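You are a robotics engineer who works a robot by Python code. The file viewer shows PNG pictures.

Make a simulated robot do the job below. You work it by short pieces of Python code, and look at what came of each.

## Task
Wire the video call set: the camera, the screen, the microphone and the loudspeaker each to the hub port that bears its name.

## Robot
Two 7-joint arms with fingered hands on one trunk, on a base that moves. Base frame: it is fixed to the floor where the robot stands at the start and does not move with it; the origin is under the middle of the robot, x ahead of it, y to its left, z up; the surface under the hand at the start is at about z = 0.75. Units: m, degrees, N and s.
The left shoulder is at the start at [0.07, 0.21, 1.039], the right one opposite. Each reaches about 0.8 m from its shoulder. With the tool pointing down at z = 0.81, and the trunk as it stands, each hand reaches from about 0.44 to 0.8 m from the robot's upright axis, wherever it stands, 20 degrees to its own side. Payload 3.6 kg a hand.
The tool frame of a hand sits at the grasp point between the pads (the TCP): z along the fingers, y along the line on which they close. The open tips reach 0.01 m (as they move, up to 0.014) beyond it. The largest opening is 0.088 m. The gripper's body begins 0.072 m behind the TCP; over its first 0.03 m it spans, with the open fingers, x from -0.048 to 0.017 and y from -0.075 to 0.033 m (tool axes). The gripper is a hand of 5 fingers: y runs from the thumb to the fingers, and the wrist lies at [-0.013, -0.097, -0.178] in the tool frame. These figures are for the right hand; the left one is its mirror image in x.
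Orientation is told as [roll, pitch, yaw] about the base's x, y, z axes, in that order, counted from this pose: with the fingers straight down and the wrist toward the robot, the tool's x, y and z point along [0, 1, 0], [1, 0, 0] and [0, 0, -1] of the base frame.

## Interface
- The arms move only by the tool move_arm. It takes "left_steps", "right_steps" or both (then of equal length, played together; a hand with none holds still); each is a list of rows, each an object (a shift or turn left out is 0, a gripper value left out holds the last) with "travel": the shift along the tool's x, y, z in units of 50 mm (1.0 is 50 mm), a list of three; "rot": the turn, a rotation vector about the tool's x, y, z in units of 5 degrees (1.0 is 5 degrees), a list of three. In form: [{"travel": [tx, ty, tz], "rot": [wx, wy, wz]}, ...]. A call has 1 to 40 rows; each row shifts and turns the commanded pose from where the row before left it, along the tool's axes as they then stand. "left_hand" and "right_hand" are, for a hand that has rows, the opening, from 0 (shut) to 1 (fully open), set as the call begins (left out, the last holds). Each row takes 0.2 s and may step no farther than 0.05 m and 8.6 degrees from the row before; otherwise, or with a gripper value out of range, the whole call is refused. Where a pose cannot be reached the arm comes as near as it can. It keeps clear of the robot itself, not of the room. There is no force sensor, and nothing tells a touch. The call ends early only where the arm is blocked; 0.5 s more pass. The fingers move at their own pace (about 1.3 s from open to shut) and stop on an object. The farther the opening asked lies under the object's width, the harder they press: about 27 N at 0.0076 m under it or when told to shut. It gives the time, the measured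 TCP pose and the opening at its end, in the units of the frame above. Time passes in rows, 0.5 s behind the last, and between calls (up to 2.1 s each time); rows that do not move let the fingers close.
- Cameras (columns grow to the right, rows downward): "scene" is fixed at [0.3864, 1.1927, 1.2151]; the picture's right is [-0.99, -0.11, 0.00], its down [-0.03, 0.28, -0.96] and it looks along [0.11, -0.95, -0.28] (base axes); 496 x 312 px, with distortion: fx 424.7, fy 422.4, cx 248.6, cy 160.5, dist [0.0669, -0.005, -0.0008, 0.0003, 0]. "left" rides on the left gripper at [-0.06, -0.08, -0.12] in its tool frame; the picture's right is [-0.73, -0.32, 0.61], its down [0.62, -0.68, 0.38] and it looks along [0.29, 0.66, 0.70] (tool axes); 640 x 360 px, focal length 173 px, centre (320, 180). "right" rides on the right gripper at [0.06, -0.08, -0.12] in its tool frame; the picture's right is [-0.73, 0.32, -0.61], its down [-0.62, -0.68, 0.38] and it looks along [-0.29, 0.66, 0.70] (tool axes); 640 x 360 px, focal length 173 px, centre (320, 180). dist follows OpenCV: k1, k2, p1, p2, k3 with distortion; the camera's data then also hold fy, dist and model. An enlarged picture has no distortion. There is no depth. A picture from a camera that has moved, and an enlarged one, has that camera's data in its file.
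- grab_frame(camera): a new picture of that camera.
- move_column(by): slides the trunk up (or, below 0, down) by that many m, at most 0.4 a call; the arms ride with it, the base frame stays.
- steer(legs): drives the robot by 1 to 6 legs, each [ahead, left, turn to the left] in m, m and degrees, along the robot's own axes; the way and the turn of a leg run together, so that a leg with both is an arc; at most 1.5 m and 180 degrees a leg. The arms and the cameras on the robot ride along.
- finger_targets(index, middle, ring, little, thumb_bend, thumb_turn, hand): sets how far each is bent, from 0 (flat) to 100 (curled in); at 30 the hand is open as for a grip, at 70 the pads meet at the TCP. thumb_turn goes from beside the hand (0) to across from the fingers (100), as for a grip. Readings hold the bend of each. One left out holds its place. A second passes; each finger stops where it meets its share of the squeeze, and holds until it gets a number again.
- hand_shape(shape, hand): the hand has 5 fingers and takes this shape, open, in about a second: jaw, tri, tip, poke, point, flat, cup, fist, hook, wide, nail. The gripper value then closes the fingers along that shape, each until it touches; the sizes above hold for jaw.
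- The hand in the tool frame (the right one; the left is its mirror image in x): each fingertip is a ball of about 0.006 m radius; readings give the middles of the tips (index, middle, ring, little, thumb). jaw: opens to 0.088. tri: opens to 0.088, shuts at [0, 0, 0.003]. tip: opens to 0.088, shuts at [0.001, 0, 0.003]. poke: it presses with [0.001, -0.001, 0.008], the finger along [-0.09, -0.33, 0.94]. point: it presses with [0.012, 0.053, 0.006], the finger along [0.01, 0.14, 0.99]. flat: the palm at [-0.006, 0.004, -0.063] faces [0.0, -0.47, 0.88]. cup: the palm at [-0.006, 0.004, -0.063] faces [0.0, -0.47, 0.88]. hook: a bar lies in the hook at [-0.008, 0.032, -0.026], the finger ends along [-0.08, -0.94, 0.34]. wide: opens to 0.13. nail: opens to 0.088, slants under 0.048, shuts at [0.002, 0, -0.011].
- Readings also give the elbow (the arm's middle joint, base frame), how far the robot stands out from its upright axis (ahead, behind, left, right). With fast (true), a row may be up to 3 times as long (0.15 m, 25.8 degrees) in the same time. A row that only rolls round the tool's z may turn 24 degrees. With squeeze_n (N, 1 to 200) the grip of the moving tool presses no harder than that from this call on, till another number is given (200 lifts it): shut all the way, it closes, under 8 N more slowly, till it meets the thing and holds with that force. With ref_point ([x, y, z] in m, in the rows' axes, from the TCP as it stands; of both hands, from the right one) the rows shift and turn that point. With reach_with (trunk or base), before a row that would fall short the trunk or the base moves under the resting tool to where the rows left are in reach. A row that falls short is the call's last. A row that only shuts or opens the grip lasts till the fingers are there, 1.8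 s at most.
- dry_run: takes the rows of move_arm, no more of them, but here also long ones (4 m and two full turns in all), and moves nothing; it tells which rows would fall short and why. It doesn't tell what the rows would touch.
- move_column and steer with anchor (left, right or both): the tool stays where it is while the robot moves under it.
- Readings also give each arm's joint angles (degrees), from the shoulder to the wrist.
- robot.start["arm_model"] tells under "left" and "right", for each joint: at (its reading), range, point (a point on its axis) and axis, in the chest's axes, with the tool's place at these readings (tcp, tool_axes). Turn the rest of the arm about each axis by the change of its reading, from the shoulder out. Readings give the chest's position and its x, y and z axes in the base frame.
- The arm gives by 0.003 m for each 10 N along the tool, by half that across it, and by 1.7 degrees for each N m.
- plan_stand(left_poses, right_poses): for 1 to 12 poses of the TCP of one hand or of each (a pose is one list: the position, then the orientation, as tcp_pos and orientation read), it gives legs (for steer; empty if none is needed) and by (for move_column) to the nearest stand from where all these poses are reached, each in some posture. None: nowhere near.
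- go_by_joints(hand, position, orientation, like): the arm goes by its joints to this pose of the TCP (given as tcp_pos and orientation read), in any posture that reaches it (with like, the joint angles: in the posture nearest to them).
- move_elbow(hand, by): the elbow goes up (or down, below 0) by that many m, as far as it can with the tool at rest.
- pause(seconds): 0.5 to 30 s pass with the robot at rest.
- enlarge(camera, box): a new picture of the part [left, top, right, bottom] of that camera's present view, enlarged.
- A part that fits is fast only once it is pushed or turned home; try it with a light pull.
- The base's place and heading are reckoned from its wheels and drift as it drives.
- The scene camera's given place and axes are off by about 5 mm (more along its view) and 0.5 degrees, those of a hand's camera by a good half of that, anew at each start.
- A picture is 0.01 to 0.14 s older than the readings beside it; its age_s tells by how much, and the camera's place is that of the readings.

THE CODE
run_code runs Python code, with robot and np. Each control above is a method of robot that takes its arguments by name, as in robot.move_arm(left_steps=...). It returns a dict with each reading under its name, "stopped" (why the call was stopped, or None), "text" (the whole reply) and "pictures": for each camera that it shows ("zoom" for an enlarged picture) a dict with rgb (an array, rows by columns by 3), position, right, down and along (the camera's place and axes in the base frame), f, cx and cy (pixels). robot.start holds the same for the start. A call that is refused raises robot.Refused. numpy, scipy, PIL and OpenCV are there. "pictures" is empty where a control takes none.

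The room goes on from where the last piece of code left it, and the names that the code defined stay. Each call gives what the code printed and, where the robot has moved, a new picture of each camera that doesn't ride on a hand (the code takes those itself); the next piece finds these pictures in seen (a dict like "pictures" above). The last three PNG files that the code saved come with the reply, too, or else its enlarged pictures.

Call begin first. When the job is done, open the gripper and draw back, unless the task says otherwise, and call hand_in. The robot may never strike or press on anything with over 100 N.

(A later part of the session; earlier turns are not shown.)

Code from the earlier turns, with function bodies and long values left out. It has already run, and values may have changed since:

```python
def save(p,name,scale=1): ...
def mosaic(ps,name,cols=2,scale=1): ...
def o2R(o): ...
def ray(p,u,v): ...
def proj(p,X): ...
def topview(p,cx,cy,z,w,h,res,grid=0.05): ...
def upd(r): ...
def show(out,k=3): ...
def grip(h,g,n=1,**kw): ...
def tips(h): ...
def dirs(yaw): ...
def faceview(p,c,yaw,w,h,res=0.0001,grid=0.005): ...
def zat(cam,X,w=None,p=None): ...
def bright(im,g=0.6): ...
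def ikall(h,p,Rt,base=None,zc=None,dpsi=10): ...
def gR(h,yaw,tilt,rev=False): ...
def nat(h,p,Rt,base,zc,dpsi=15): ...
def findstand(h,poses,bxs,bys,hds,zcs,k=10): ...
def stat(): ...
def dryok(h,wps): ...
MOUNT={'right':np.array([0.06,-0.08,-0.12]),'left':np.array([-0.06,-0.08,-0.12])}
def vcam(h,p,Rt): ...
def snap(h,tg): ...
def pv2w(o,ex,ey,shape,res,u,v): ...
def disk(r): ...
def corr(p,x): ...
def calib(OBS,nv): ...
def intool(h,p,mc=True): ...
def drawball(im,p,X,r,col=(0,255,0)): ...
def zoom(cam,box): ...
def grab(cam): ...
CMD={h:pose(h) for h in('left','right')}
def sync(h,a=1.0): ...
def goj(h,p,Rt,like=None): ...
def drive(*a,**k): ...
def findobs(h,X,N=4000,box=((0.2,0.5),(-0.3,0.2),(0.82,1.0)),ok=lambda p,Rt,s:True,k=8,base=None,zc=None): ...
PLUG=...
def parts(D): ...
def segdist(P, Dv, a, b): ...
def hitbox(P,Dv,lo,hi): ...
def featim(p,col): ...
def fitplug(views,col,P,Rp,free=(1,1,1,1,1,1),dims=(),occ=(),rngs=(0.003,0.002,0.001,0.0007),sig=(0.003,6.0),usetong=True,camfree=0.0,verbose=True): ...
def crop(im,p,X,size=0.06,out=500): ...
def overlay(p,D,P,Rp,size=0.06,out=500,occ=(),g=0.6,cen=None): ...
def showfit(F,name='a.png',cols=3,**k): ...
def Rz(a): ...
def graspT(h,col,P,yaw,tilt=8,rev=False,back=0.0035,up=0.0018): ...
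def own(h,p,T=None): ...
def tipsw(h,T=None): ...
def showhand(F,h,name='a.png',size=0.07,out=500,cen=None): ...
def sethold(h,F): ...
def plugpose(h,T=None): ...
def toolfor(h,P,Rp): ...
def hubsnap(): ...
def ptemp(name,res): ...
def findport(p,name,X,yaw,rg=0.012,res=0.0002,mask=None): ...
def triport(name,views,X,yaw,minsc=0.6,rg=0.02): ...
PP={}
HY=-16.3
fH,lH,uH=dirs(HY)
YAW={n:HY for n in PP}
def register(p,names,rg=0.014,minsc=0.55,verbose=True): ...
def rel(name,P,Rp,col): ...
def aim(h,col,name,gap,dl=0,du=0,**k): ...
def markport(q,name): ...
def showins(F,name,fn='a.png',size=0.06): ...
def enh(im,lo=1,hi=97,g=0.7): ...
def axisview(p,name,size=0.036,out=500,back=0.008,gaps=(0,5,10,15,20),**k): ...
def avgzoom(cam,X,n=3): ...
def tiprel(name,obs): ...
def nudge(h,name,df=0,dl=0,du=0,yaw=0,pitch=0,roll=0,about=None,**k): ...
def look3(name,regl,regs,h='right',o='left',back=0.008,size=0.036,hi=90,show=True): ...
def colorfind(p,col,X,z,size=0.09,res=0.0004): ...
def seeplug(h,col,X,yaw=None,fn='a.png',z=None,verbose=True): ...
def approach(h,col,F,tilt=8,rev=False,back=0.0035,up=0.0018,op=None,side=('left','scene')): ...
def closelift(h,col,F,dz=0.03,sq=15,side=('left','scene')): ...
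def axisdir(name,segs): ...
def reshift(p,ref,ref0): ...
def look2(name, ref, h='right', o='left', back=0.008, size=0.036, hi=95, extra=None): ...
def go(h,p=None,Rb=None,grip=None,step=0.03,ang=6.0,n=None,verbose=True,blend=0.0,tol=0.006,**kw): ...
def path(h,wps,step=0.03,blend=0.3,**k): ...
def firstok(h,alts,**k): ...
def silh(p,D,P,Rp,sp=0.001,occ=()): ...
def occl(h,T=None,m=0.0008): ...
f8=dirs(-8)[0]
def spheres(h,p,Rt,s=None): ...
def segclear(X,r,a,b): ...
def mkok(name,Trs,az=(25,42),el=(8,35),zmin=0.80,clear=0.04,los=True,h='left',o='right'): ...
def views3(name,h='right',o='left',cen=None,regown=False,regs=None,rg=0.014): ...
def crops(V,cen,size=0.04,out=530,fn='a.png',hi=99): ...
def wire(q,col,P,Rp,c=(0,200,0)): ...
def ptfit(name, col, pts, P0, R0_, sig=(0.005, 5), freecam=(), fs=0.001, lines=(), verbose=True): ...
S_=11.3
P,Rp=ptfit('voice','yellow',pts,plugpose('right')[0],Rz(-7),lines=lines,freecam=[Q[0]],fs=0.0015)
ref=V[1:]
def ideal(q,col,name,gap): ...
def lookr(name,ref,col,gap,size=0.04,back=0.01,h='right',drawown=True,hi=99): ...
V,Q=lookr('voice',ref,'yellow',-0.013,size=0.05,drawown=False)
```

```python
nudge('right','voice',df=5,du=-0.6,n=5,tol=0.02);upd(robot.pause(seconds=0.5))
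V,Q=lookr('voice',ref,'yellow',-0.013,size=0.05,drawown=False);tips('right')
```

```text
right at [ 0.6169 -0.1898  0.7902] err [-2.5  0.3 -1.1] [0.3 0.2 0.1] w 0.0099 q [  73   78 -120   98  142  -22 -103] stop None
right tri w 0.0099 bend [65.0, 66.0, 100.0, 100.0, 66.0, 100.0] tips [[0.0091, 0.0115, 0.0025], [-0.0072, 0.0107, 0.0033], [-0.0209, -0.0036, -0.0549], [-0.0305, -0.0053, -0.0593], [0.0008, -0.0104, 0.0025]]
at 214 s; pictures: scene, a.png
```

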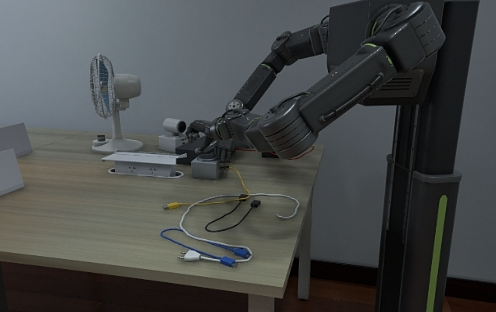

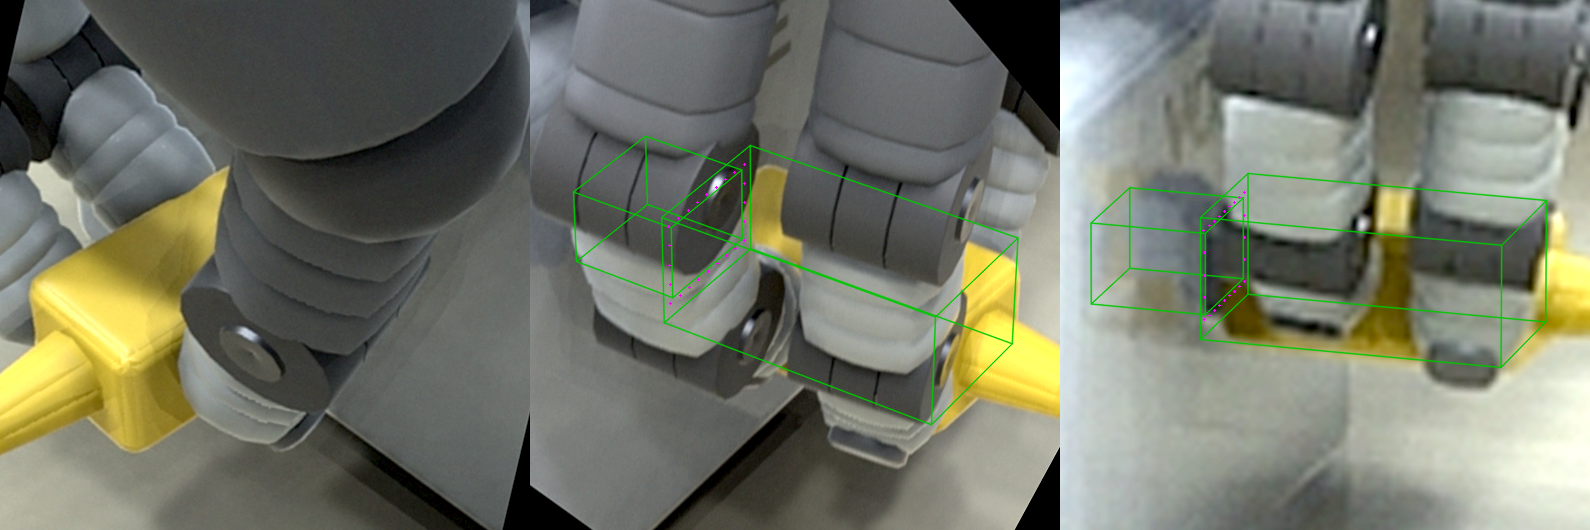

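```python
nudge('right','voice',df=3.5,n=4,tol=0.02);upd(robot.pause(seconds=0.5))
V,Q=lookr('voice',ref,'yellow',-0.013,size=0.05,drawown=False);tips('right')
```

```text
right at [ 0.6205 -0.1893  0.7898] err [-2.3  1.2 -1.5] [0.3 0.2 0.1] w 0.0099 q [  73   78 -120   97  142  -22 -103] stop None
right tri w 0.0099 bend [65.0, 66.0, 100.0, 100.0, 66.0, 100.0] tips [[0.0091, 0.0115, 0.0025], [-0.0072, 0.0107, 0.0033], [-0.0209, -0.0036, -0.0549], [-0.0305, -0.0053, -0.0593], [0.0008, -0.0104, 0.0025]]
at 216 s; pictures: scene, a.png
```

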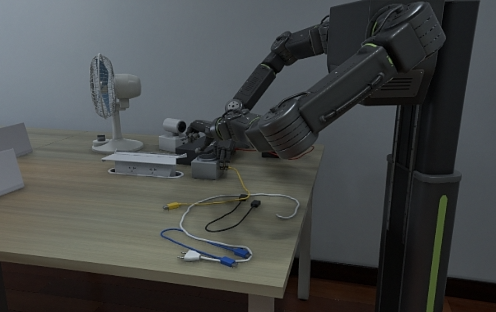

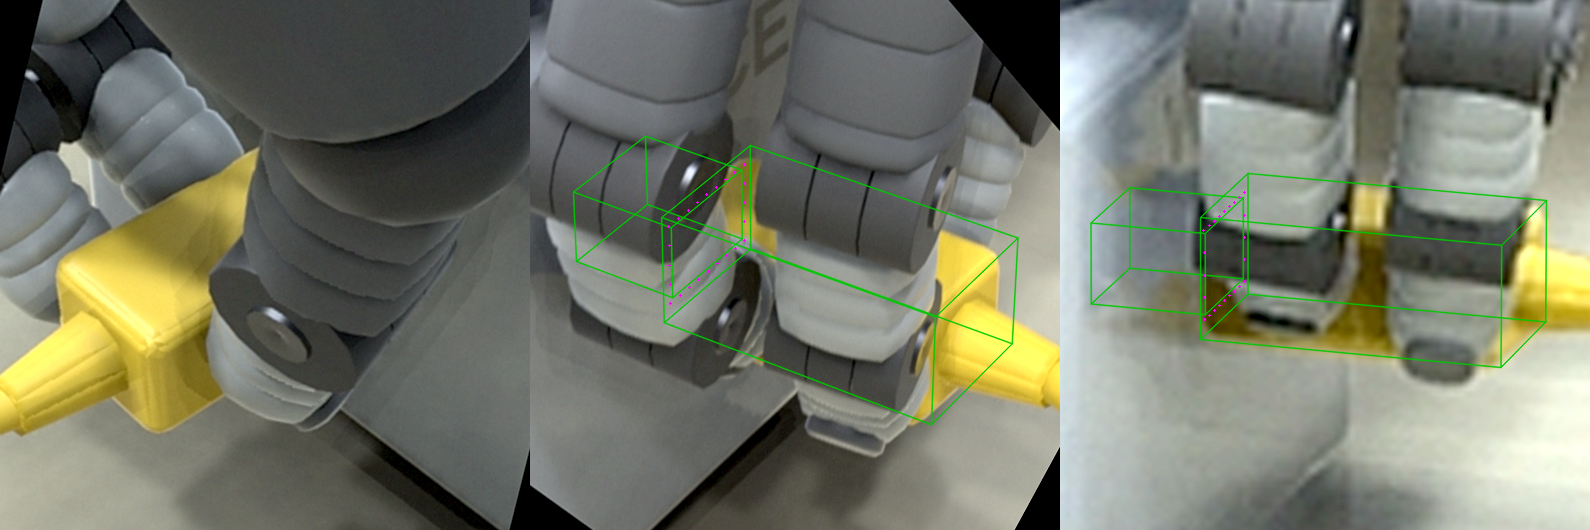

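```python
Q0=Q
nudge('right','voice',df=2,n=3,tol=0.02);upd(robot.pause(seconds=0.5))
V,Q1=lookr('voice',ref,'yellow',-0.013,size=0.05,drawown=False)
nudge('right','voice',df=-6.5,n=5,tol=0.02);upd(robot.pause(seconds=0.5))
V,Q2=lookr('voice',ref,'yellow',-0.013,size=0.05,drawown=False)
mosaic([ideal(q[k],'yellow','voice',-0.013) for k in(1,2) for q in(Q0,Q1,Q2)],'a.png',3,0.8)
```

```text
right at [ 0.6233 -0.1905  0.7905] err [-1.5  0.3 -0.8] [0.3 0.3 0.1] w 0.0098 q [  72   78 -119   97  143  -22 -104] stop None
right at [ 0.6202 -0.1904  0.7903] err [ 1.8 -0.4 -1. ] [ 0.3  0.  -0.3] w 0.0095 q [  72   78 -120   98  142  -21 -103] stop None
at 220 s; pictures: scene, a.png
```

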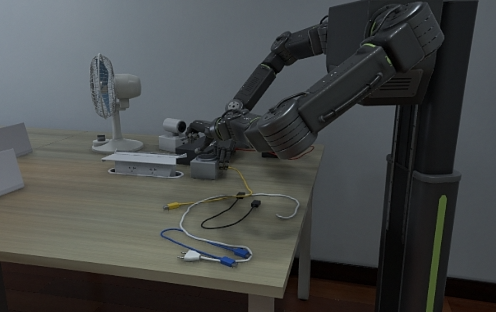

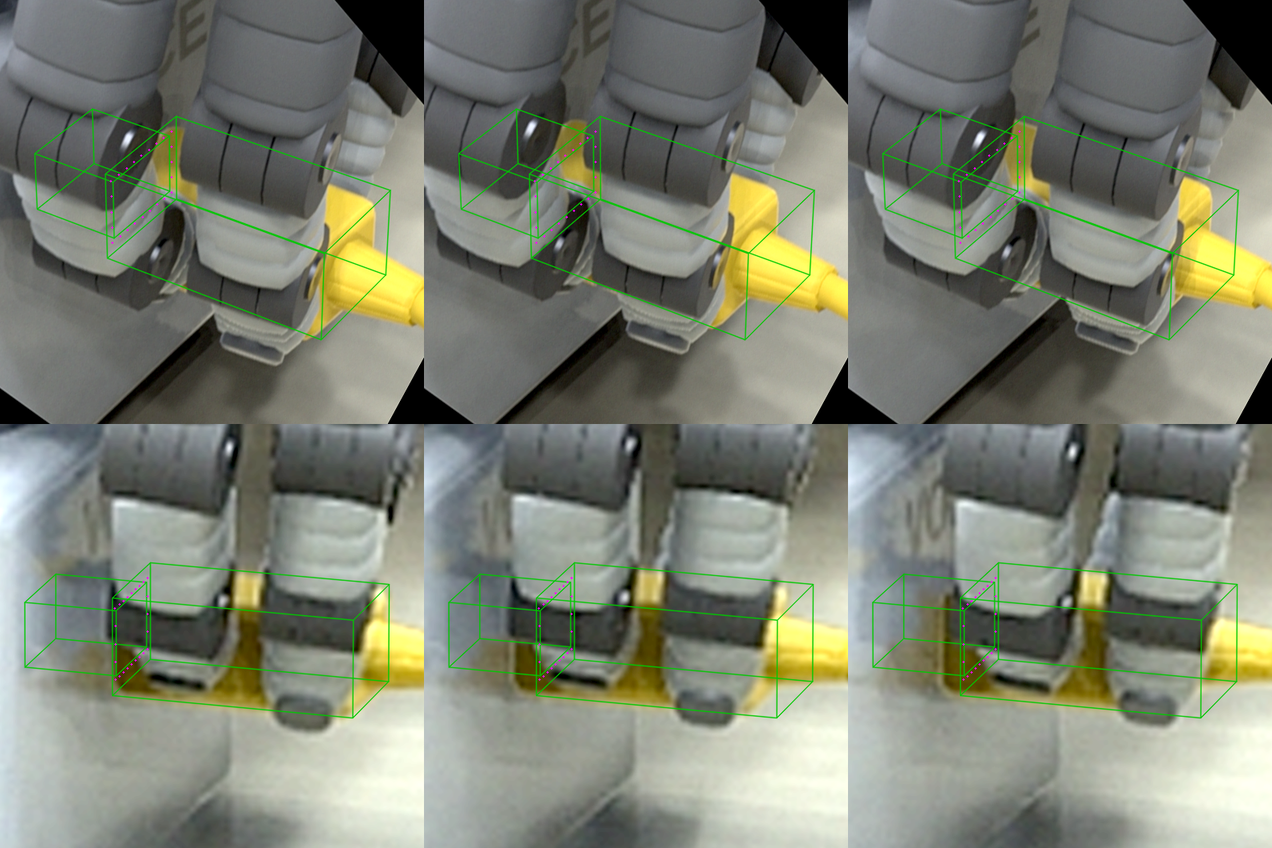

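```python
nudge('right','voice',df=2,n=2,tol=0.02)
grip('right',0.27);grip('right',0.27,2)
nudge('right','voice',df=-4,du=16,n=3);nudge('right','voice',df=-15,du=50,n=4)
PP['voice']=PP['voice']+dirs(-7)[0]*0.0022
V,Q=lookr('voice',ref,'yellow',-0.013,size=0.05,drawown=False)
mosaic(Q,'a.png',3)
```

```text
right at [ 0.6218 -0.1898  0.7896] err [ 1.5  0.4 -1.7] [ 0.3  0.  -0.2] w 0.0096 q [  72   78 -119   98  142  -22 -103] stop None
right at [ 0.6172 -0.1914  0.8066] err [ 0.8 -1.7 -0.7] [ 0.3  0.1 -0.1] w 0.0229 q [  76   81 -121  101  136  -22  -97] stop None
right at [ 0.6029 -0.1863  0.8554] err [ 1.4  1.6 -1.9] [ 0.2 -0.2 -0. ] w 0.0229 q [  83   89 -120  111  120  -28  -80] stop None
at 225 s; pictures: scene, a.png
```

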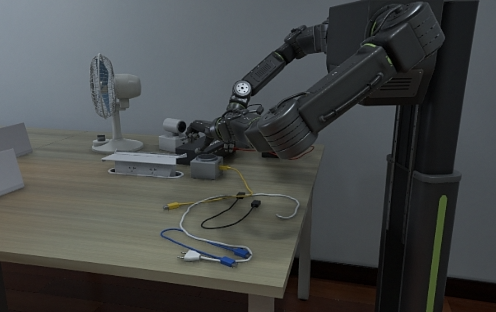

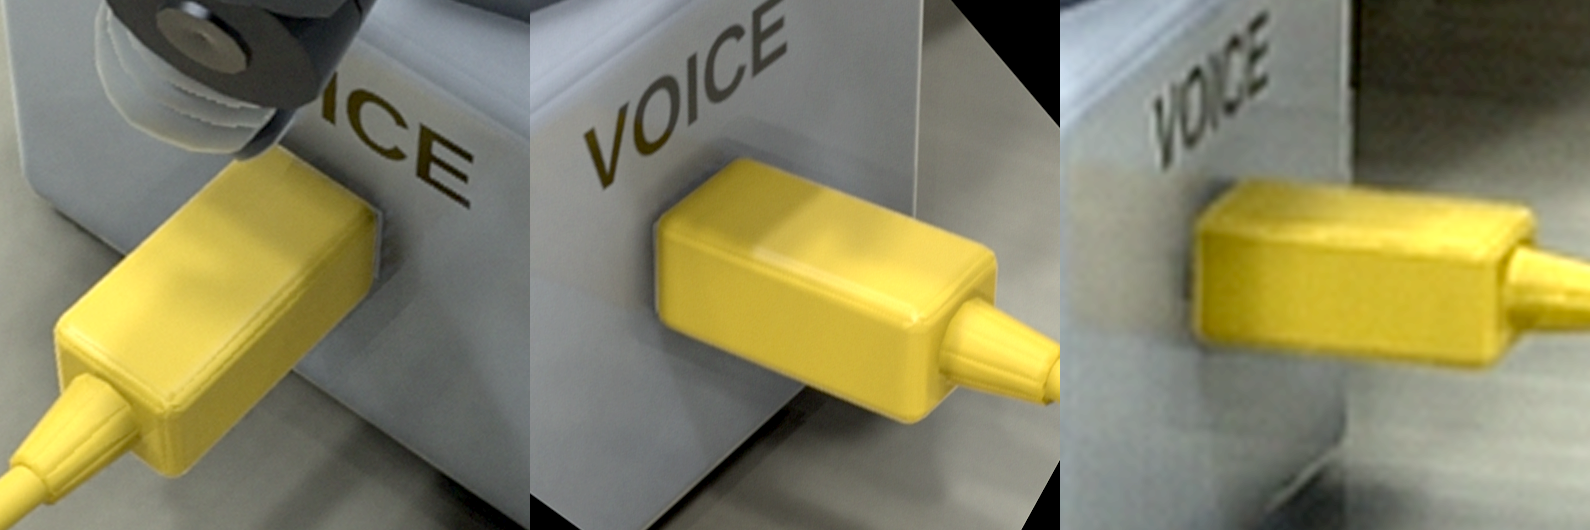

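```python
def seamview(h,name,Rt,dl,du,df=-0.001,size=0.035,move=True,**k):
    f,l,u=dirs(YAW[name]);c=PP[name]+f*df+l*dl+u*du;p=c-Rt@MOUNT[h]
    if move: path(h,[(p,Rt)],**k);upd(robot.pause(seconds=0.5))
    v=own(h,zat(h,PP[name]));return crops([v],PP[name]-f*0.005,size,fn=None)[0]
q=seamview('right','voice',CMD['right'][1],-0.075,0.215);save(q,'a.png')
```

```text
right at [ 0.7208 -0.1921  0.8877] err [ 1.3  1.5 -2.7] [ 0.2 -0.1 -0. ] w 0.0229 q [  83   75 -110   87  132  -41  -86] stop None
at 228 s; pictures: scene, a.png
```

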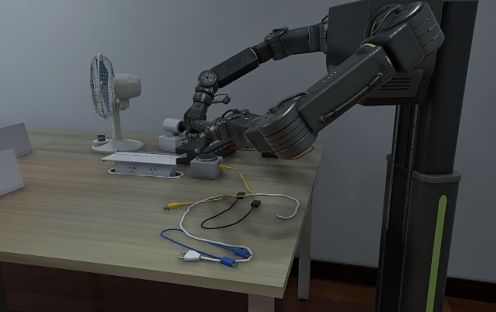

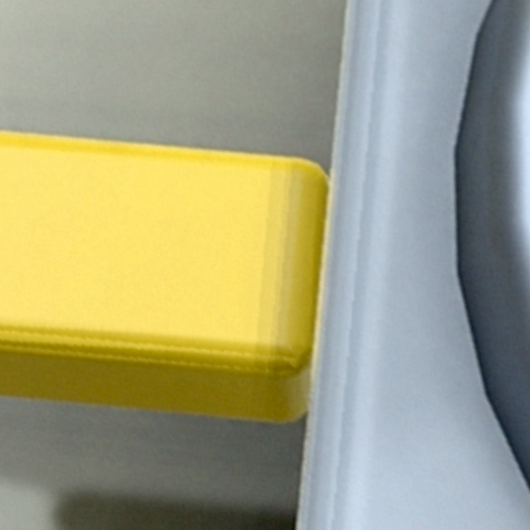

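```python
firstok('right',[[([0.64,-0.2,0.95],CMD['right'][1])]])
firstok('left',[[([0.66,0.2,1.0],[5,-25,-20]),([0.60,0.36,1.04],[0,5,0])],[([0.66,0.2,1.0],[5,-25,-20]),([0.62,0.36,1.04],[0,-10,0])]])
upd(robot.pause(seconds=0.5));pl=own('left',grab('left'));pr=own('right',grab('right'))
mosaic([bright(topview(q,0.58,0.08,0.755,0.8,0.5,0.001)) for q in(pl,pr)],'a.png',2)
```

```text
right at [ 0.6406 -0.2005  0.9493] err [ 0.6 -0.5 -0.7] [ 0.2 -0.1 -0. ] w 0.0229 q [  89   93 -106  110  118  -46  -71] stop None
left at [0.6618 0.2018 1.0005] err [1.8 1.8 0.5] [-0.1  0.  -0.1] w 0.0246 q [ 71  40 -88 119  17 -53  64] stop None
left at [0.5995 0.3608 1.0398] err [-0.5  0.8 -0.2] [-0.1  0.1 -0.2] w 0.0246 q [ 87  56 -84 116  67 -71  47] stop None
at 235 s; pictures: scene, a.png
```

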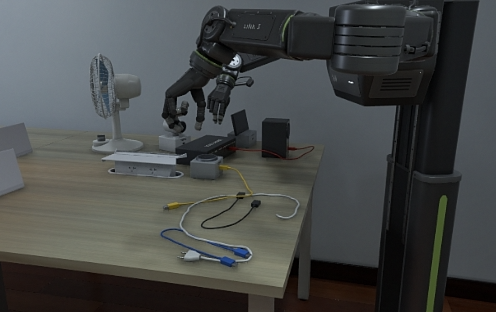

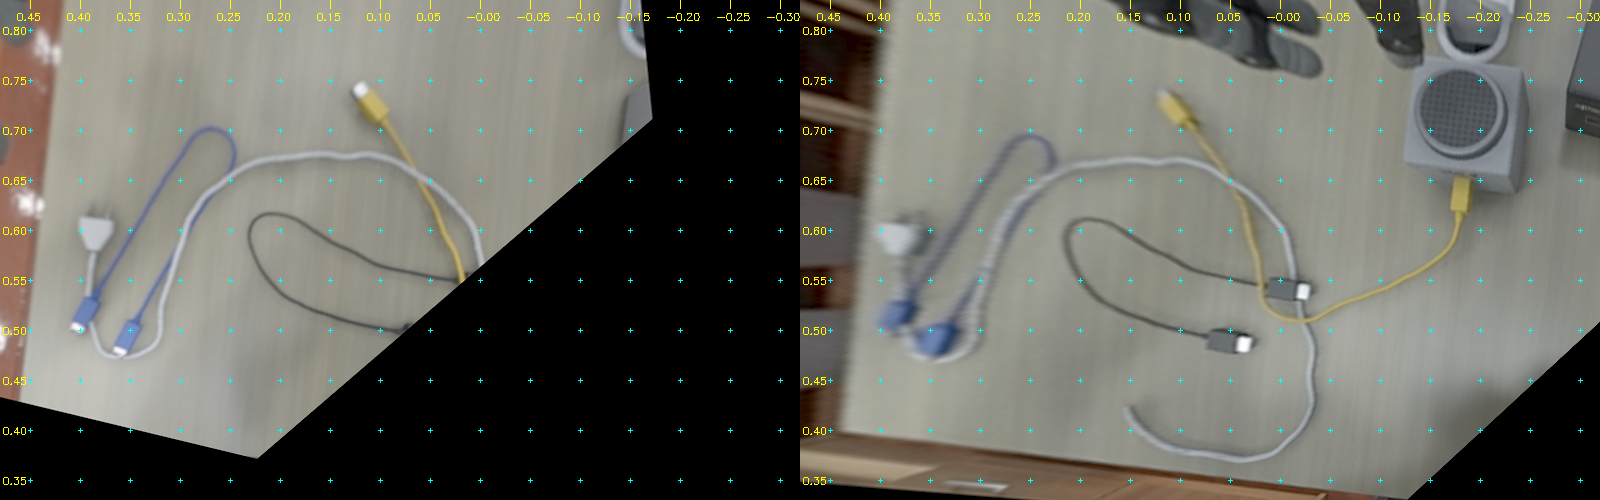

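```python
pA=np.array([0.724,0.105,0.762]);RA=gR('right',42,10,True);RM=gR('right',-16.3,10,True)
rest=[(pA,RA),(pA+[0,0,0.05],RA),([0.60,0.0,0.90],gR('right',30,10,True)),([0.52,-0.15,0.88],gR('right',10,10,True)),([0.55,-0.3,0.81],RM),([0.665,-0.343,0.789],RM)]
alts=[[([0.62,-0.05,0.93],gR('right',15,10,True)),(pA+[0,0,0.07],RA)]]
for a in alts:
    for i in range(len(rest)+1): print(i,dryok('right',a+rest[:i])[:170])
for p,Rt in rest: show([s for s in ikall('right',p,Rt) if s['q'][5]<0 and s['q'][2]<0 and s['q'][1]>0],1)
```

```text
0 every row is in reach
1 every row is in reach
2 every row is in reach
3 every row is in reach
4 every row is in reach
5 every row is in reach
6 every row is in reach
[  66.    9. -110.   23.  146.  -65. -126.] e 0.000 0.0 marg 16 elb [ 0.54 -0.08  1.08]
[  73.   18. -109.   44.  140.  -61. -115.] e 0.000 0.0 marg 20 elb [ 0.56 -0.13  1.12]
[  83.   60. -108.  110.  113.  -43.  -76.] e 0.000 0.0 marg 34 elb [ 0.5  -0.33  1.19]
[-23. 104. -23. 127. 126. -19. -92.] e 0.000 0.0 marg 17 elb [ 0.39 -0.41  1.27]
[  87.  101. -134.  104.  138.  -25. -107.] e 0.000 0.0 marg 13 elb [ 0.31 -0.44  1.2 ]
[   1.   74.  -29.   70.  128.  -48. -104.] e 0.000 0.0 marg 33 elb [ 0.37 -0.41  1.12]
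at 235 s; pictures: scene
```

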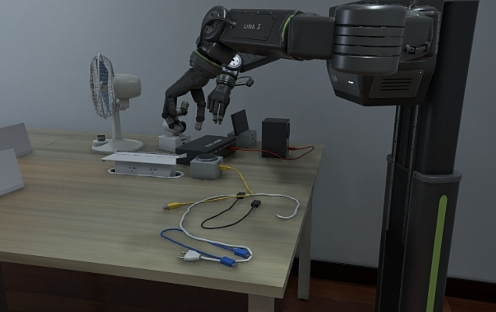

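```python
PLUG['yellow'].update(L=0.029)
f42=dirs(42)[0]
path('right',[([0.62,-0.05,0.93],gR('right',15,10,True)),(pA+f42*0.025+[0,0,0.07],RA)]);upd(robot.pause(seconds=0.5))
F=seeplug('right','yellow',pA,fn='b.png')
F=approach('right','yellow',F,tilt=10,rev=True,back=0.004,up=0.0018,side=('left','scene'))
```

```text
right at [ 0.6195 -0.0502  0.9306] err [-0.5 -0.2  0.6] [-0.1 -0.   0.2] w 0.0229 q [  88   71 -110  115  109  -41  -65] stop None
right at [0.7427 0.1208 0.834 ] err [ 0.1 -0.9  2. ] [ 0.1  0.1 -0. ] w 0.0229 q [  71   15  -97   37  129  -68 -113] stop None
yellow P [0.732  0.1102 0.757 ] ypr [38.9  0.   0. ] n [63] med 0.14 {} 
right at [0.7169 0.0984 0.7811] err [-0.3  0.2 -0.7] [-0.1  0.1  0.1] w 0.0229 q [  67   21 -100   46  130  -58 -112] stop None
yellow P [0.7319 0.1092 0.757 ] ypr [37.9  0.   0. ] n [53] med 0.14 {} 
right at [0.7183 0.097  0.7679] err [ 1.4 -0.5  0.1] [-0.2 -0.3 -0.1] w 0.0229 q [  65   20  -99   44  130  -58 -113] stop None
yellow P [0.7312 0.1091 0.757 ] ypr [38.  0.  0.] n [47] med 0.06 {} 
right at [0.7163 0.0974 0.7613] err [ 0.1  0.1 -0.5] [-0.2 -0.3 -0.2] w 0.0229 q [  64   19  -99   43  130  -57 -114] stop None
yellow P [0.7322 0.1081 0.757 ] ypr [38.1  0.   0. ] n [43] med 0.06 {} 
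left over [ 1. -1.  0.]
right tri w 0.0229 bend [59.0, 59.0, 95.0, 96.0, 60.0, 100.0] tips [[0.0086, 0.0179, 0.0028], [-0.0066, 0.0174, 0.0025], [-0.0212, -0.0068, -0.0469], [-0.0298, -0.007, -0.052], [0.0003, -0.0191, 0.0027]]
at 245 s; pictures: scene, b.png, a.png
```

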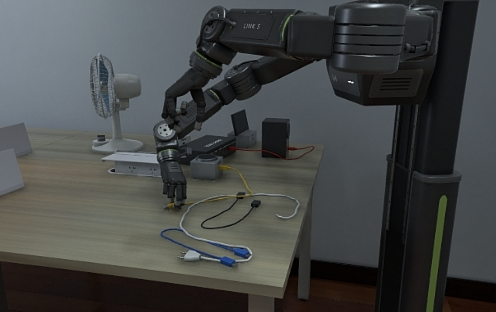

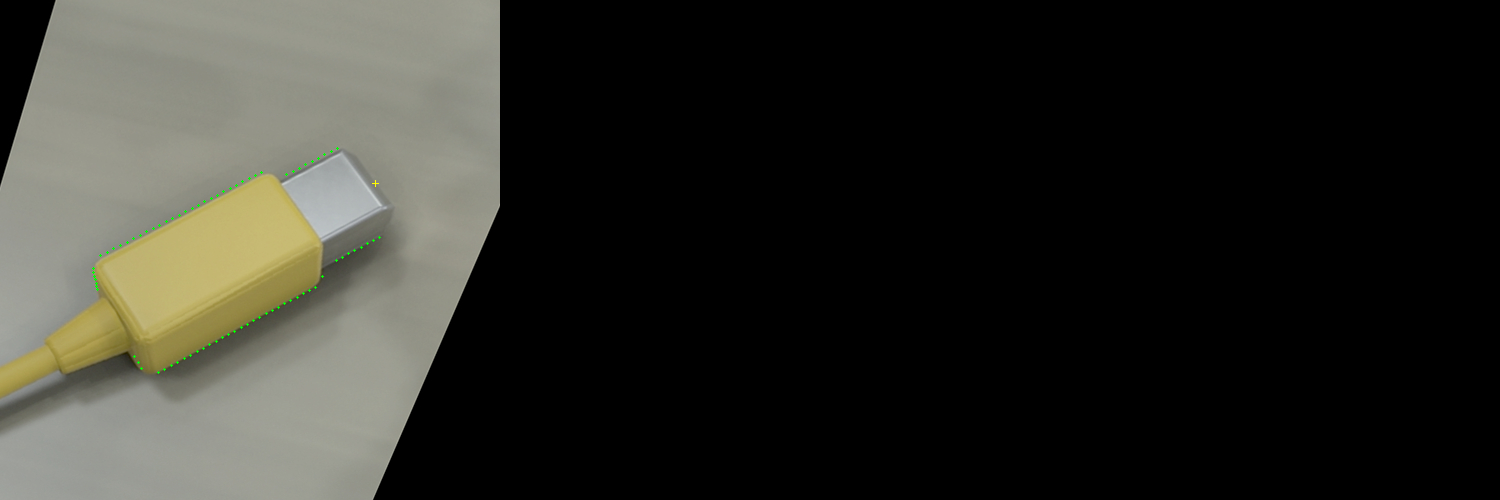

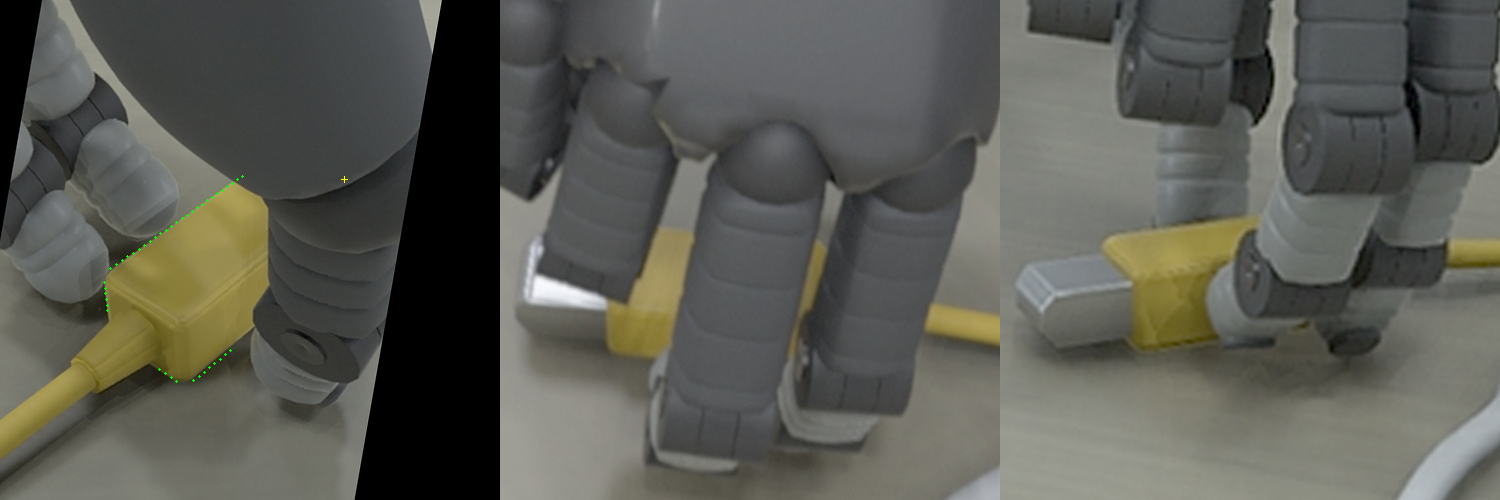

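```python
p0,Ra=CMD['right'];grip('right',0.0,squeeze_n=15);grip('right',0.0,2)
sethold('right',dict(P=F['P']+Ra[:,1]*0.0015,R=F['R']))
go('right',p0+[0,0,0.04],Ra,step=0.008);tips('right')
Xm=PP['hMIC']+np.array([0.0035,0.003,0])
path('right',[([0.62,0.02,0.90],gR('right',30,10,True)),([0.53,-0.13,0.89],gR('right',10,10,True))],step=0.02)
save(zat('scene',[0.55,-0.05,0.8],160),'a.png',2)
```

```text
hold [-0.0181  0.0001  0.008 ]
right at [0.7163 0.0969 0.8018] err [ 0.1 -0.4  0. ] [-0.2 -0.3 -0.1] w 0.0103 q [  69   25  -99   54  127  -57 -106] stop None
right tri w 0.0103 bend [65.0, 65.0, 100.0, 100.0, 66.0, 100.0] tips [[0.0071, 0.0115, 0.003], [-0.0081, 0.0123, 0.0023], [-0.0213, -0.0045, -0.0553], [-0.0311, -0.0049, -0.0585], [-0.001, -0.0106, 0.0017]]
right at [0.6185 0.02   0.9004] err [-1.5  0.   0.4] [-0.1  0.   0.1] w 0.0103 q [  86   55 -110  106  116  -42  -77] stop None
right at [ 0.5303 -0.1301  0.8899] err [ 0.3 -0.1 -0.1] [0.3 0.2 0.3] w 0.0095 q [  82   92 -116  128  102  -35  -72] stop None
at 253 s; pictures: scene, a.png
```

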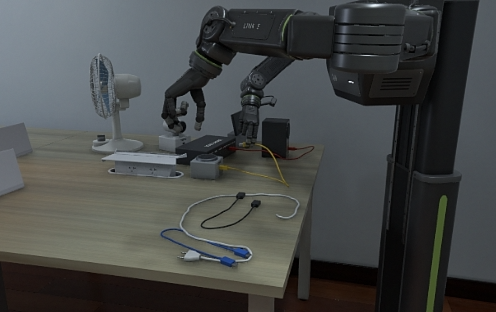

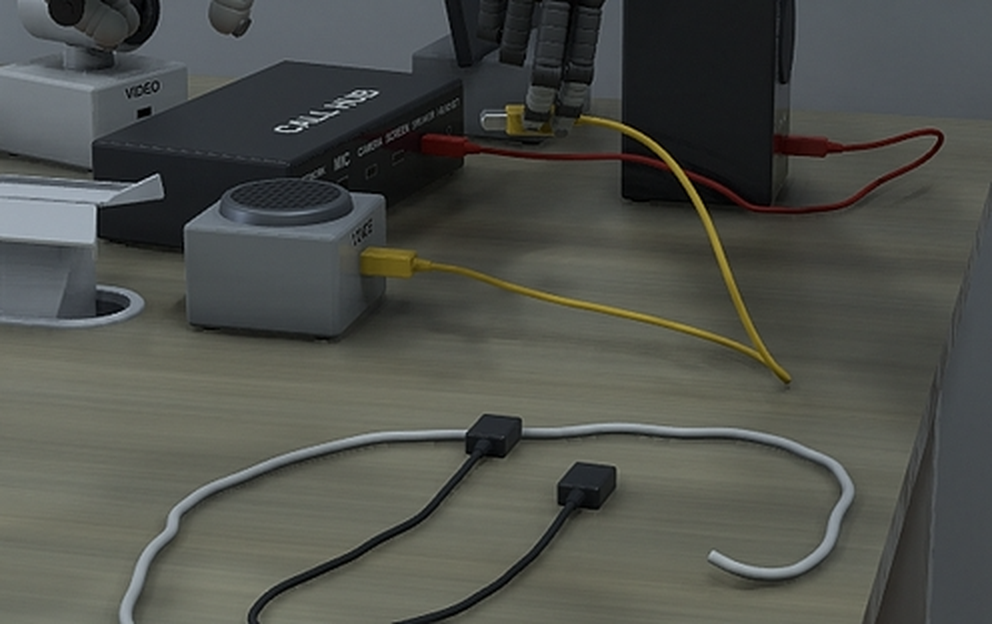

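```python
VV=[]
for p,Rt in (toolfor('right',[0.57,-0.26,0.84],Rz(-5)),toolfor('right',Xm-fH*0.085+[0,0,0.015],Rz(HY)),toolfor('right',Xm-fH*0.05+[0,0,0.002],Rz(HY))):
    path('right',[(p,Rt)],step=0.02,blend=0.2);upd(robot.pause(seconds=0.5));VV.append(own('right',zat('right',Xm-lH*0.02)))
mosaic([bright(faceview(v,Xm-lH*0.02,HY,0.1,0.06,0.0002)) for v in VV],'a.png',3)
a=triport('hMIC',VV,Xm,HY);b=triport('hCAM',VV,Xm-lH*0.0395,HY)
```

```text
right at [ 0.5498 -0.2601  0.8455] err [-1.1 -1.7  0.7] [-0.  -0.1 -0.2] w 0.0091 q [  82  102 -122  111  125  -33  -97] stop None
right at [ 0.5844 -0.3172  0.8001] err [ 0.7 -0.7 -0.9] [-0.3  0.1  0.1] w 0.009 q [  85   94 -133   95  152  -28 -117] stop None
right at [ 0.6171 -0.3271  0.789 ] err [-0.2 -0.7  1. ] [-0.2  0.1  0.1] w 0.0095 q [  82   86 -134   85  165  -30 -126] stop None
hMIC [ 0.6894 -0.3457  0.7789] [0.0005, 0.0006, 0.0001] [0.9, 0.9, 0.87]
hCAM [ 0.6698 -0.3844  0.7851] [0.0001, 0.0001] [0.0, 0.81, 0.61]
at 260 s; pictures: scene, a.png
```

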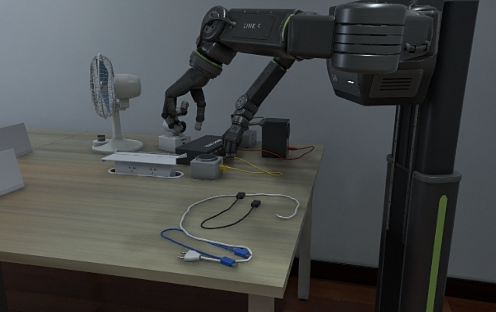

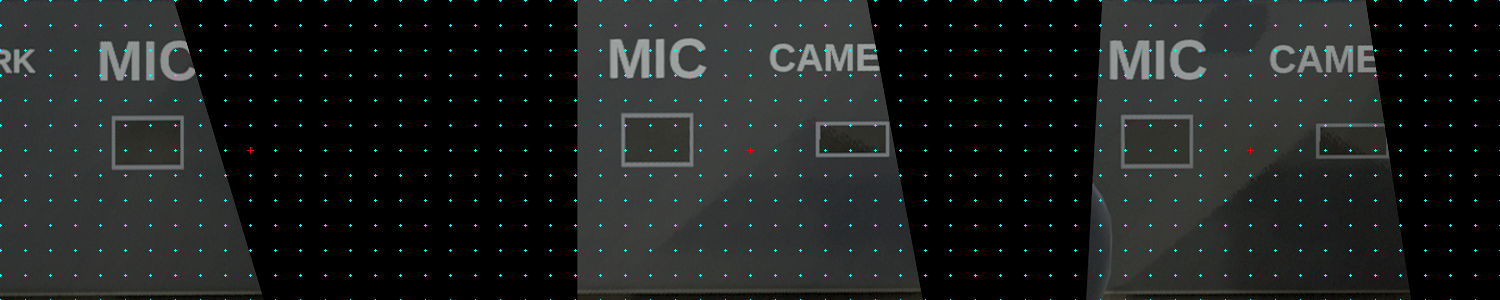

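```python
o_,d_=ray(VV[2],*findport(VV[2],'hMIC',a,HY)[0]);Xm=o_+d_*(0.7815-o_[2])/d_[2];print(Xm)
for k,n in enumerate(('hMIC','hCAM','hSCR','hSPK')): PP[n]=Xm-lH*0.0395*k
stat()
show([s for s in ikall('right',*CMD['right'],dpsi=5) if s['q'][5]<0 and s['q'][2]<-60 and s['q'][1]>0],8)
ob=findobs('left',PP['hMIC'],15000,box=((0.5,0.78),(-0.22,0.1),(0.85,1.05)),ok=mkok('hMIC',[CMD['right'],toolfor('right',PP['hMIC'],Rz(HY))],az=(18,32),el=(22,35),zmin=0.85))
```

```text
[ 0.6856 -0.3465  0.7815]
left [0.6, 0.3607, 1.0399] [0.1, 5.1, -0.2] q [87.3, 56.5, -85.1, 115.5, 66.7, -70.4, 47.3] elb [0.2881, 0.5563, 1.2092] w 0.0246
right [0.6175, -0.3268, 0.7888] [-10.0, 0.3, 73.7] q [82.3, 86.5, -134.1, 84.9, 164.9, -30.2, -125.9] elb [0.381, -0.4211, 1.1919] w 0.0095
base [0.1507, 0.0513, 14.9] chest [0.1519, 0.0516, 1.2174] t 260.0
[  26.   87.  -74.   84.  156.  -32. -119.] e 0.000 0.0 marg 8 elb [ 0.37 -0.42  1.18]
0.399 [ 0.747 -0.036  0.893] [ -2. -31. -40.] cam [0.61 0.   0.96] [522.  95.] [  68.   -4. -102.   61.    0.  -13.   80.] elb [0.44 0.3  1.1 ]
0.400 [ 0.741 -0.085  0.934] [ -3. -37. -52.] cam [ 0.61 -0.01  0.98] [482. 161.] [ 56.  -9. -75.  53.  91. -15. -38.] elb [0.43 0.26 1.06]
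0.402 [ 0.716 -0.102  0.927] [-39. -37. -28.] cam [ 0.6  -0.01  0.98] [448. 237.] [  64.   -9. -100.   49. -144.  -16. -115.] elb [0.44 0.26 1.08]
0.404 [ 0.728 -0.073  0.932] [ 25. -35. -75.] cam [0.6  0.01 0.95] [457. 115.] [ 55.  -4. -78.  64.  70. -12. -40.] elb [0.42 0.29 1.05]
0.412 [ 0.75  -0.067  0.944] [ 28. -34. -78.] cam [0.62 0.02 0.96] [467. 104.] [ 57.  -6. -75.  58.  92. -14. -64.] elb [0.43 0.28 1.06]
0.423 [ 0.681 -0.043  0.895] [-38.  -5.  -5.] cam [ 0.59 -0.01  1.02] [480. 189.] [ 54.   2. -81.  77.  32. -37.  75.] elb [0.41 0.32 1.04]
0.426 [ 0.726 -0.039  0.905] [-29. -31. -24.] cam [0.6  0.02 0.98] [496. 186.] [  66.    0. -101.   64.  -48.   -7.  148.] elb [0.44 0.32 1.09]
0.434 [ 0.743 -0.072  0.987] [-28. -55. -36.] cam [0.62 0.02 1.  ] [525. 270.] [  67.   -6.  -98.   51. -134.  -26. -136.] elb [0.44 0.29 1.1 ]
at 260 s; pictures: none, as the robot has not moved
```

```python
Tf=toolfor('right',PP['hMIC'],Rz(HY))
for base in([0.15,0.05,15],[0.15,0.0,15],[0.15,-0.05,15],[0.15,0.05,5],[0.15,0.0,5],[0.15,-0.05,5],[0.2,0.0,5],[0.12,0.0,5],[0.15,0.0,-5]):
    for zc in(1.22,):
        o=[s for s in ikall('right',*Tf,base,zc,dpsi=5) if s['q'][5]<0 and s['q'][2]<-60 and s['q'][1]>0];print(base,zc,len(o),end=' ');show(o,1)
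        if not o: print()
```

```text
[0.15, 0.05, 15] 1.22 3 [  29.   78.  -69.   69.  147.  -41. -114.] e 0.000 0.0 marg 17 elb [ 0.4  -0.41  1.15]
[0.15, 0.0, 15] 1.22 3 [  32.   78.  -71.   79.  140.  -34. -104.] e 0.000 0.0 marg 24 elb [ 0.4  -0.46  1.15]
[0.15, -0.05, 15] 1.22 4 [ 36.  77. -75.  86. 129. -28. -91.] e 0.000 0.0 marg 35 elb [ 0.41 -0.5   1.15]
[0.15, 0.05, 5] 1.22 7 [  42.   65.  -70.   63.  128.  -48. -103.] e 0.000 0.0 marg 33 elb [ 0.37 -0.41  1.11]
[0.15, 0.0, 5] 1.22 7 [ 41.  64. -69.  73. 120. -42. -92.] e 0.000 0.0 marg 39 elb [ 0.37 -0.46  1.11]
[0.15, -0.05, 5] 1.22 7 [ 47.  63. -78.  80. 115. -35. -82.] e 0.000 0.0 marg 46 elb [ 0.38 -0.5   1.11]
[0.2, 0.0, 5] 1.22 6 [ 28.  71. -60.  85. 117. -37. -89.] e 0.000 0.0 marg 44 elb [ 0.38 -0.48  1.12]
[0.12, 0.0, 5] 1.22 8 [ 51.  60. -80.  64. 127. -44. -96.] e 0.000 0.0 marg 37 elb [ 0.37 -0.44  1.11]
[0.15, 0.0, -5] 1.22 10 [ 60.  50. -90.  63. 127. -43. -95.] e 0.000 0.0 marg 37 elb [ 0.37 -0.45  1.11]
at 260 s; pictures: none, as the robot has not moved
```

```python
drive(0.1507,0.0513,5,anchor='right');stat()
v=own('right',zat('right',PP['hMIC']));uv,sc,_=findport(v,'hMIC',PP['hMIC'],HY);o_,d_=ray(v,*uv);Xm=o_+d_*(0.7815-o_[2])/d_[2];print(Xm,sc)
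for k,n in enumerate(('hMIC','hCAM','hSCR','hSPK')): PP[n]=Xm-lH*0.0395*k
ob=findobs('left',PP['hMIC'],15000,box=((0.5,0.78),(-0.22,0.1),(0.85,1.05)),ok=mkok('hMIC',[CMD['right'],toolfor('right',PP['hMIC'],Rz(HY))],az=(18,32),el=(22,33),zmin=0.85))
```

```text
base [0.149, 0.049, 5.3] stop None
left [0.6464, 0.2801, 1.0395] [0.1, 5.1, -9.9] q [87.6, 56.5, -84.9, 115.6, 67.1, -70.8, 47.2] elb [0.3726, 0.5245, 1.2079] w 0.0246
right [0.6179, -0.325, 0.7875] [-9.8, -0.1, 73.9] q [80.2, 73.0, -128.0, 81.4, 158.6, -31.2, -117.6] elb [0.3697, -0.4262, 1.1805] w 0.0094
base [0.149, 0.049, 5.3] chest [0.152, 0.0502, 1.2138] t 262.6
[ 0.6848 -0.3462  0.7815] 0.9120731949806213
0.330 [ 0.75  -0.121  0.904] [ 20. -40. -63.] cam [ 0.61 -0.06  0.92] [501. 107.] [  65.   -3. -101.   60.  -46.  -18.  107.] elb [0.47 0.25 1.08]
0.358 [ 0.739 -0.142  0.914] [-24. -40. -44.] cam [ 0.63 -0.04  0.96] [455. 217.] [ 54.  -9. -69.  41. 139. -22. -78.] elb [0.45 0.21 1.05]
0.359 [ 0.762 -0.095  0.926] [ 34. -37. -75.] cam [ 0.62 -0.03  0.93] [500.  71.] [  68.    2. -101.   65.  -47.  -17.   98.] elb [0.48 0.27 1.09]
0.364 [ 0.764 -0.111  0.897] [-24. -38. -37.] cam [ 0.64 -0.03  0.95] [495. 195.] [ 53.  -7. -68.  42. 134. -16. -72.] elb [0.45 0.23 1.04]
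0.373 [ 0.733 -0.092  0.876] [-29. -27. -29.] cam [ 0.62 -0.02  0.96] [471. 178.] [ 64.   3. -99.  59. -17.  -3. 118.] elb [0.47 0.28 1.08]
0.377 [ 0.759 -0.056  0.889] [  8. -11. -48.] cam [ 0.64 -0.03  0.98] [471.  41.] [ 74.  -2. -99.  59.  55. -31.  24.] elb [0.49 0.25 1.13]
0.379 [ 0.724 -0.125  0.909] [-32. -43. -44.] cam [ 0.62 -0.01  0.95] [433. 225.] [  71.   -8. -121.   41. -123.  -35. -123.] elb [0.48 0.23 1.1 ]
0.389 [ 0.735 -0.033  0.868] [-30. -18.  -6.] cam [ 0.62 -0.01  0.97] [586. 178.] [  67.   10. -102.   75.    1.  -31.  116.] elb [0.47 0.32 1.09]
at 263 s; pictures: scene, 816_zoom.png
```

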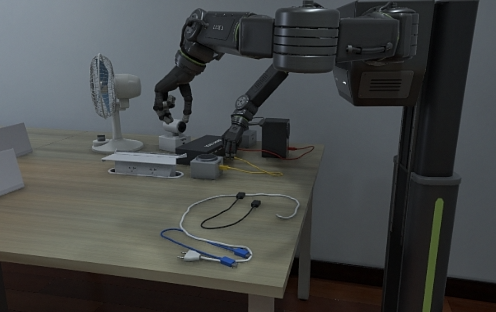

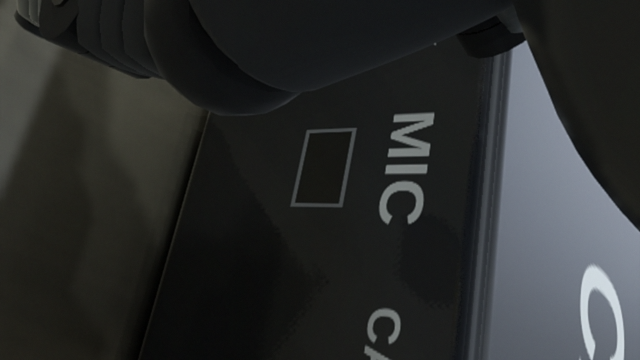

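```python
r=upd(robot.move_elbow(hand='right',by=-0.04));stat()
p,o=[0.75,-0.09,0.92],[16,-36,-56];print(proj(vcam('left',p,o2R(o)),PP['hMIC']),vcam('left',p,o2R(o))['position'])
firstok('left',[[([0.72,0.1,1.0],[8,-25,-30]),(p,o)]])
aim('right','yellow','hMIC',0.02,step=0.008);upd(robot.pause(seconds=0.5))
V=views3('hMIC',cen=PP['hMIC']-fH*0.015,regs=['hMIC']);ref=V[1:]
Q=crops(V,PP['hMIC']-fH*0.02,0.06,fn=None)
mosaic([ideal(q,'yellow','hMIC',0.02) for q in Q]+Q,'a.png',3)
```

```text
left [0.6464, 0.28, 1.0395] [0.1, 5.1, -9.9] q [87.5, 56.5, -85.0, 115.6, 67.0, -70.6, 47.2] elb [0.3705, 0.5238, 1.2097] w 0.0246
right [0.6179, -0.3252, 0.7876] [-9.8, -0.1, 73.9] q [43.8, 75.4, -80.8, 81.2, 134.0, -37.1, -102.1] elb [0.3416, -0.4328, 1.1441] w 0.0095
base [0.149, 0.049, 5.3] chest [0.1523, 0.0521, 1.2155] t 264.1
[[517.3451  96.7403]] [ 0.6061 -0.0389  0.9529]
left at [0.7196 0.0984 1.0016] err [-0.4 -1.6  1.6] [ 0.2  0.3 -0.1] w 0.0246 q [ 73  34 -87 110  19 -53  60] stop None
left at [ 0.7508 -0.0882  0.9202] err [0.8 1.8 0.2] [-0.2  0.1 -0. ] w 0.0246 q [ 60   5 -87  72  -8 -22  61] stop None
right at [ 0.6355 -0.3311  0.7869] err [0.9 0.5 0.6] [ 0.  -0.3 -0.1] w 0.0085 q [  45   73  -80   77  134  -39 -102] stop None
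left shift [-2.6  0.6 -2.3] spread [0. 0. 0.] [0.85]
register failed scene [0.31]
at 270 s; pictures: scene, a.png
```

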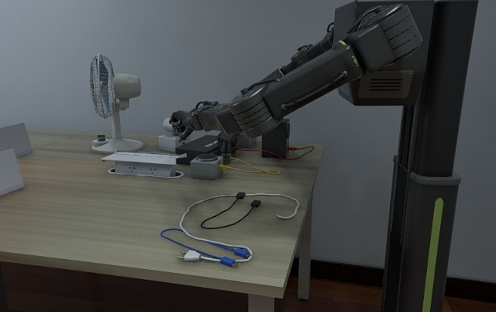

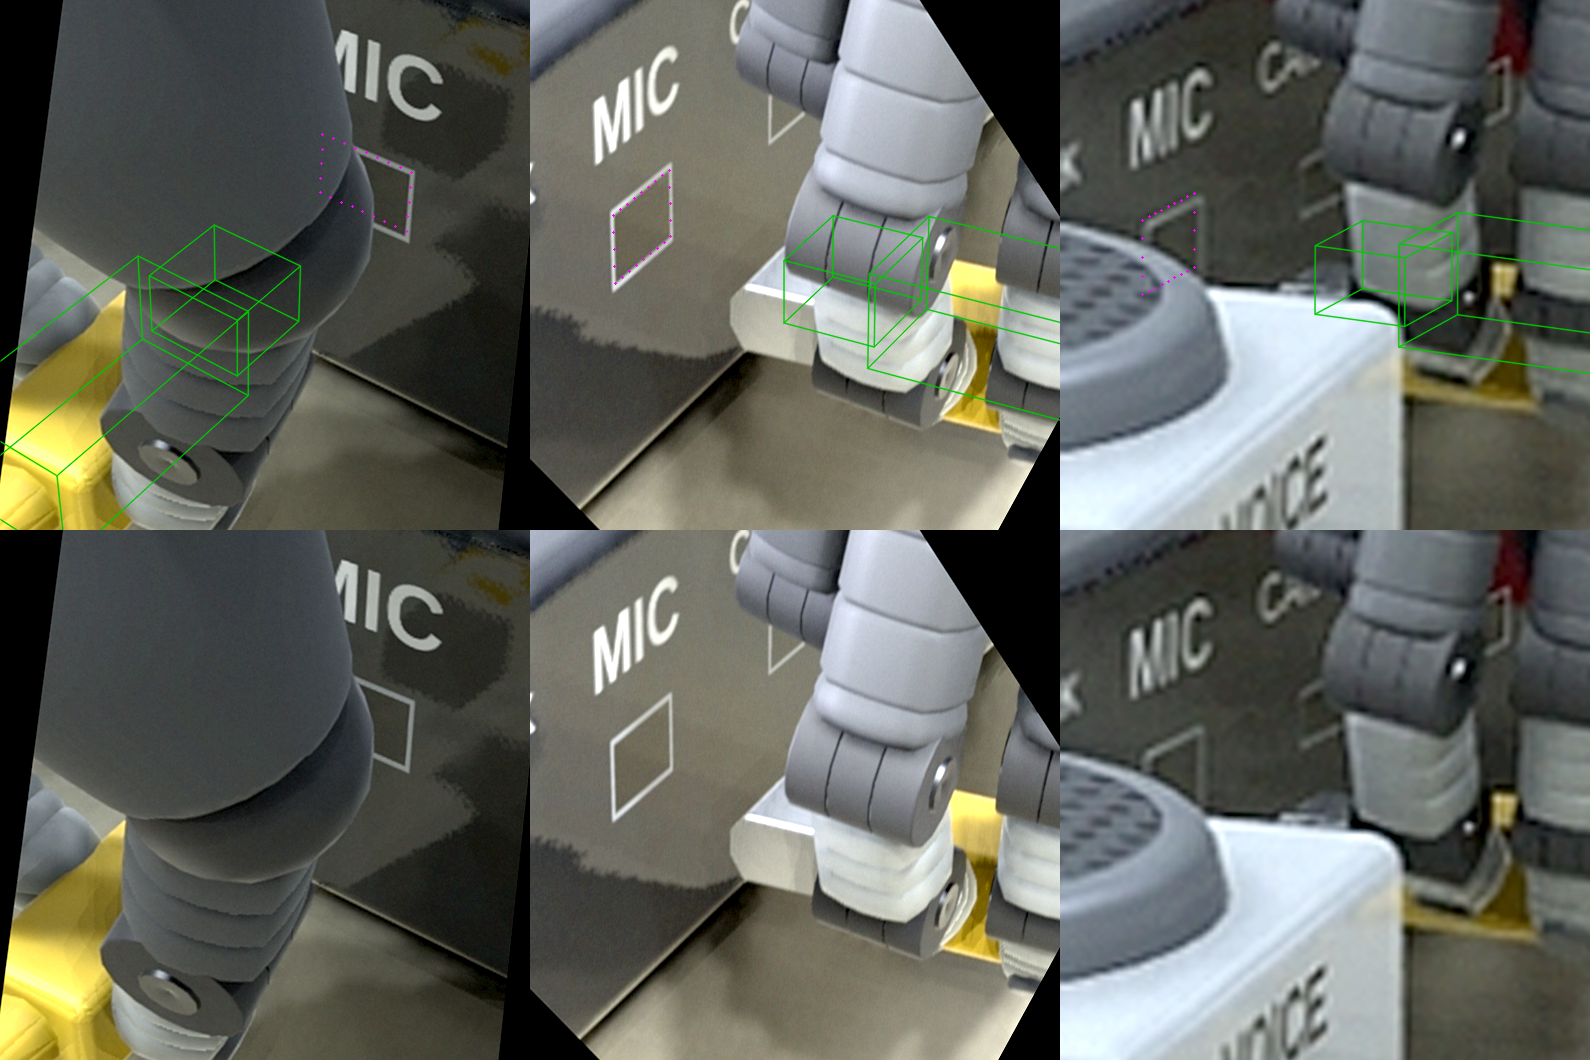

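```python
def regpts(v,name,obs):
    # obs: (crop,u,v,(l,u) mm on the face)
    f,l,u=dirs(YAW[name]);ds=[]
    for q,a,b,m in obs:
        o,d=ray(q,a,b);x=PP[name]+(l*m[0]+u*m[1])/1000-o;ds.append(x-d*(x@d))
    s=np.mean(ds,0);print('shift',np.round(s*1000,2),np.round(np.ptp(ds,axis=0)*1000,2))
    for q in {id(o[0]):o[0] for o in obs}.values(): q['position']=q['position']+s
    v['position']=v['position']+s
regpts(V[2],'hMIC',[(Q[2],141,199,(-6.9,4.9)),(Q[2],84,229,(6.9,4.9))])
regpts(V[0],'hMIC',[(Q[0],413,172,(-6.9,4.9)),(Q[0],409,239,(-6.9,-4.9))])
pts=[(Q[1],215,284,[S_,6,4]),(Q[1],216,347,[S_,6,-4]),(Q[2],223,284,[S_,6,4],.6),(Q[0],101,466,[-28.6,-7.1,5.6],.2),(Q[2],348,392,[-1,7.1,-5.6],.3)]
lines=[(Q[1],(215,284),(285,301),0),(Q[1],(216,347),(283,364),0),(Q[1],(215,284),(255,250),1),(Q[1],(215,284),(216,347),2),(Q[2],(348,392),(475,408),0),(Q[1],(422,260),(466,267),0),(Q[1],(416,419),(470,432),0),(Q[0],(0,406),(120,295),0)]
P,Rp=ptfit('hMIC','yellow',pts[:3],plugpose('right')[0],Rz(HY),lines=lines)
mosaic([wire(q,'yellow',P,Rp) for q in Q],'a.png',3)
```

```text
shift [ 0.59 -0.25  1.3 ] [0.15 0.07 0.15]
shift [ 0.23 -0.05  0.29] [0.05 0.22 0.1 ]
res mm [0.12 0.1  0.04] lines [ 0.5  0.6  1.4 -0.9  0.  -1.2  0.1  0.7] sd rpy [2.  0.6 0.7] cam []
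hMIC tip(f,l,u) mm [-15.93   2.28  -3.17] face [-28.9    1.37  -3.29] ypr [ 4.  -0.5  1.6]
at 270 s; pictures: a.png
```

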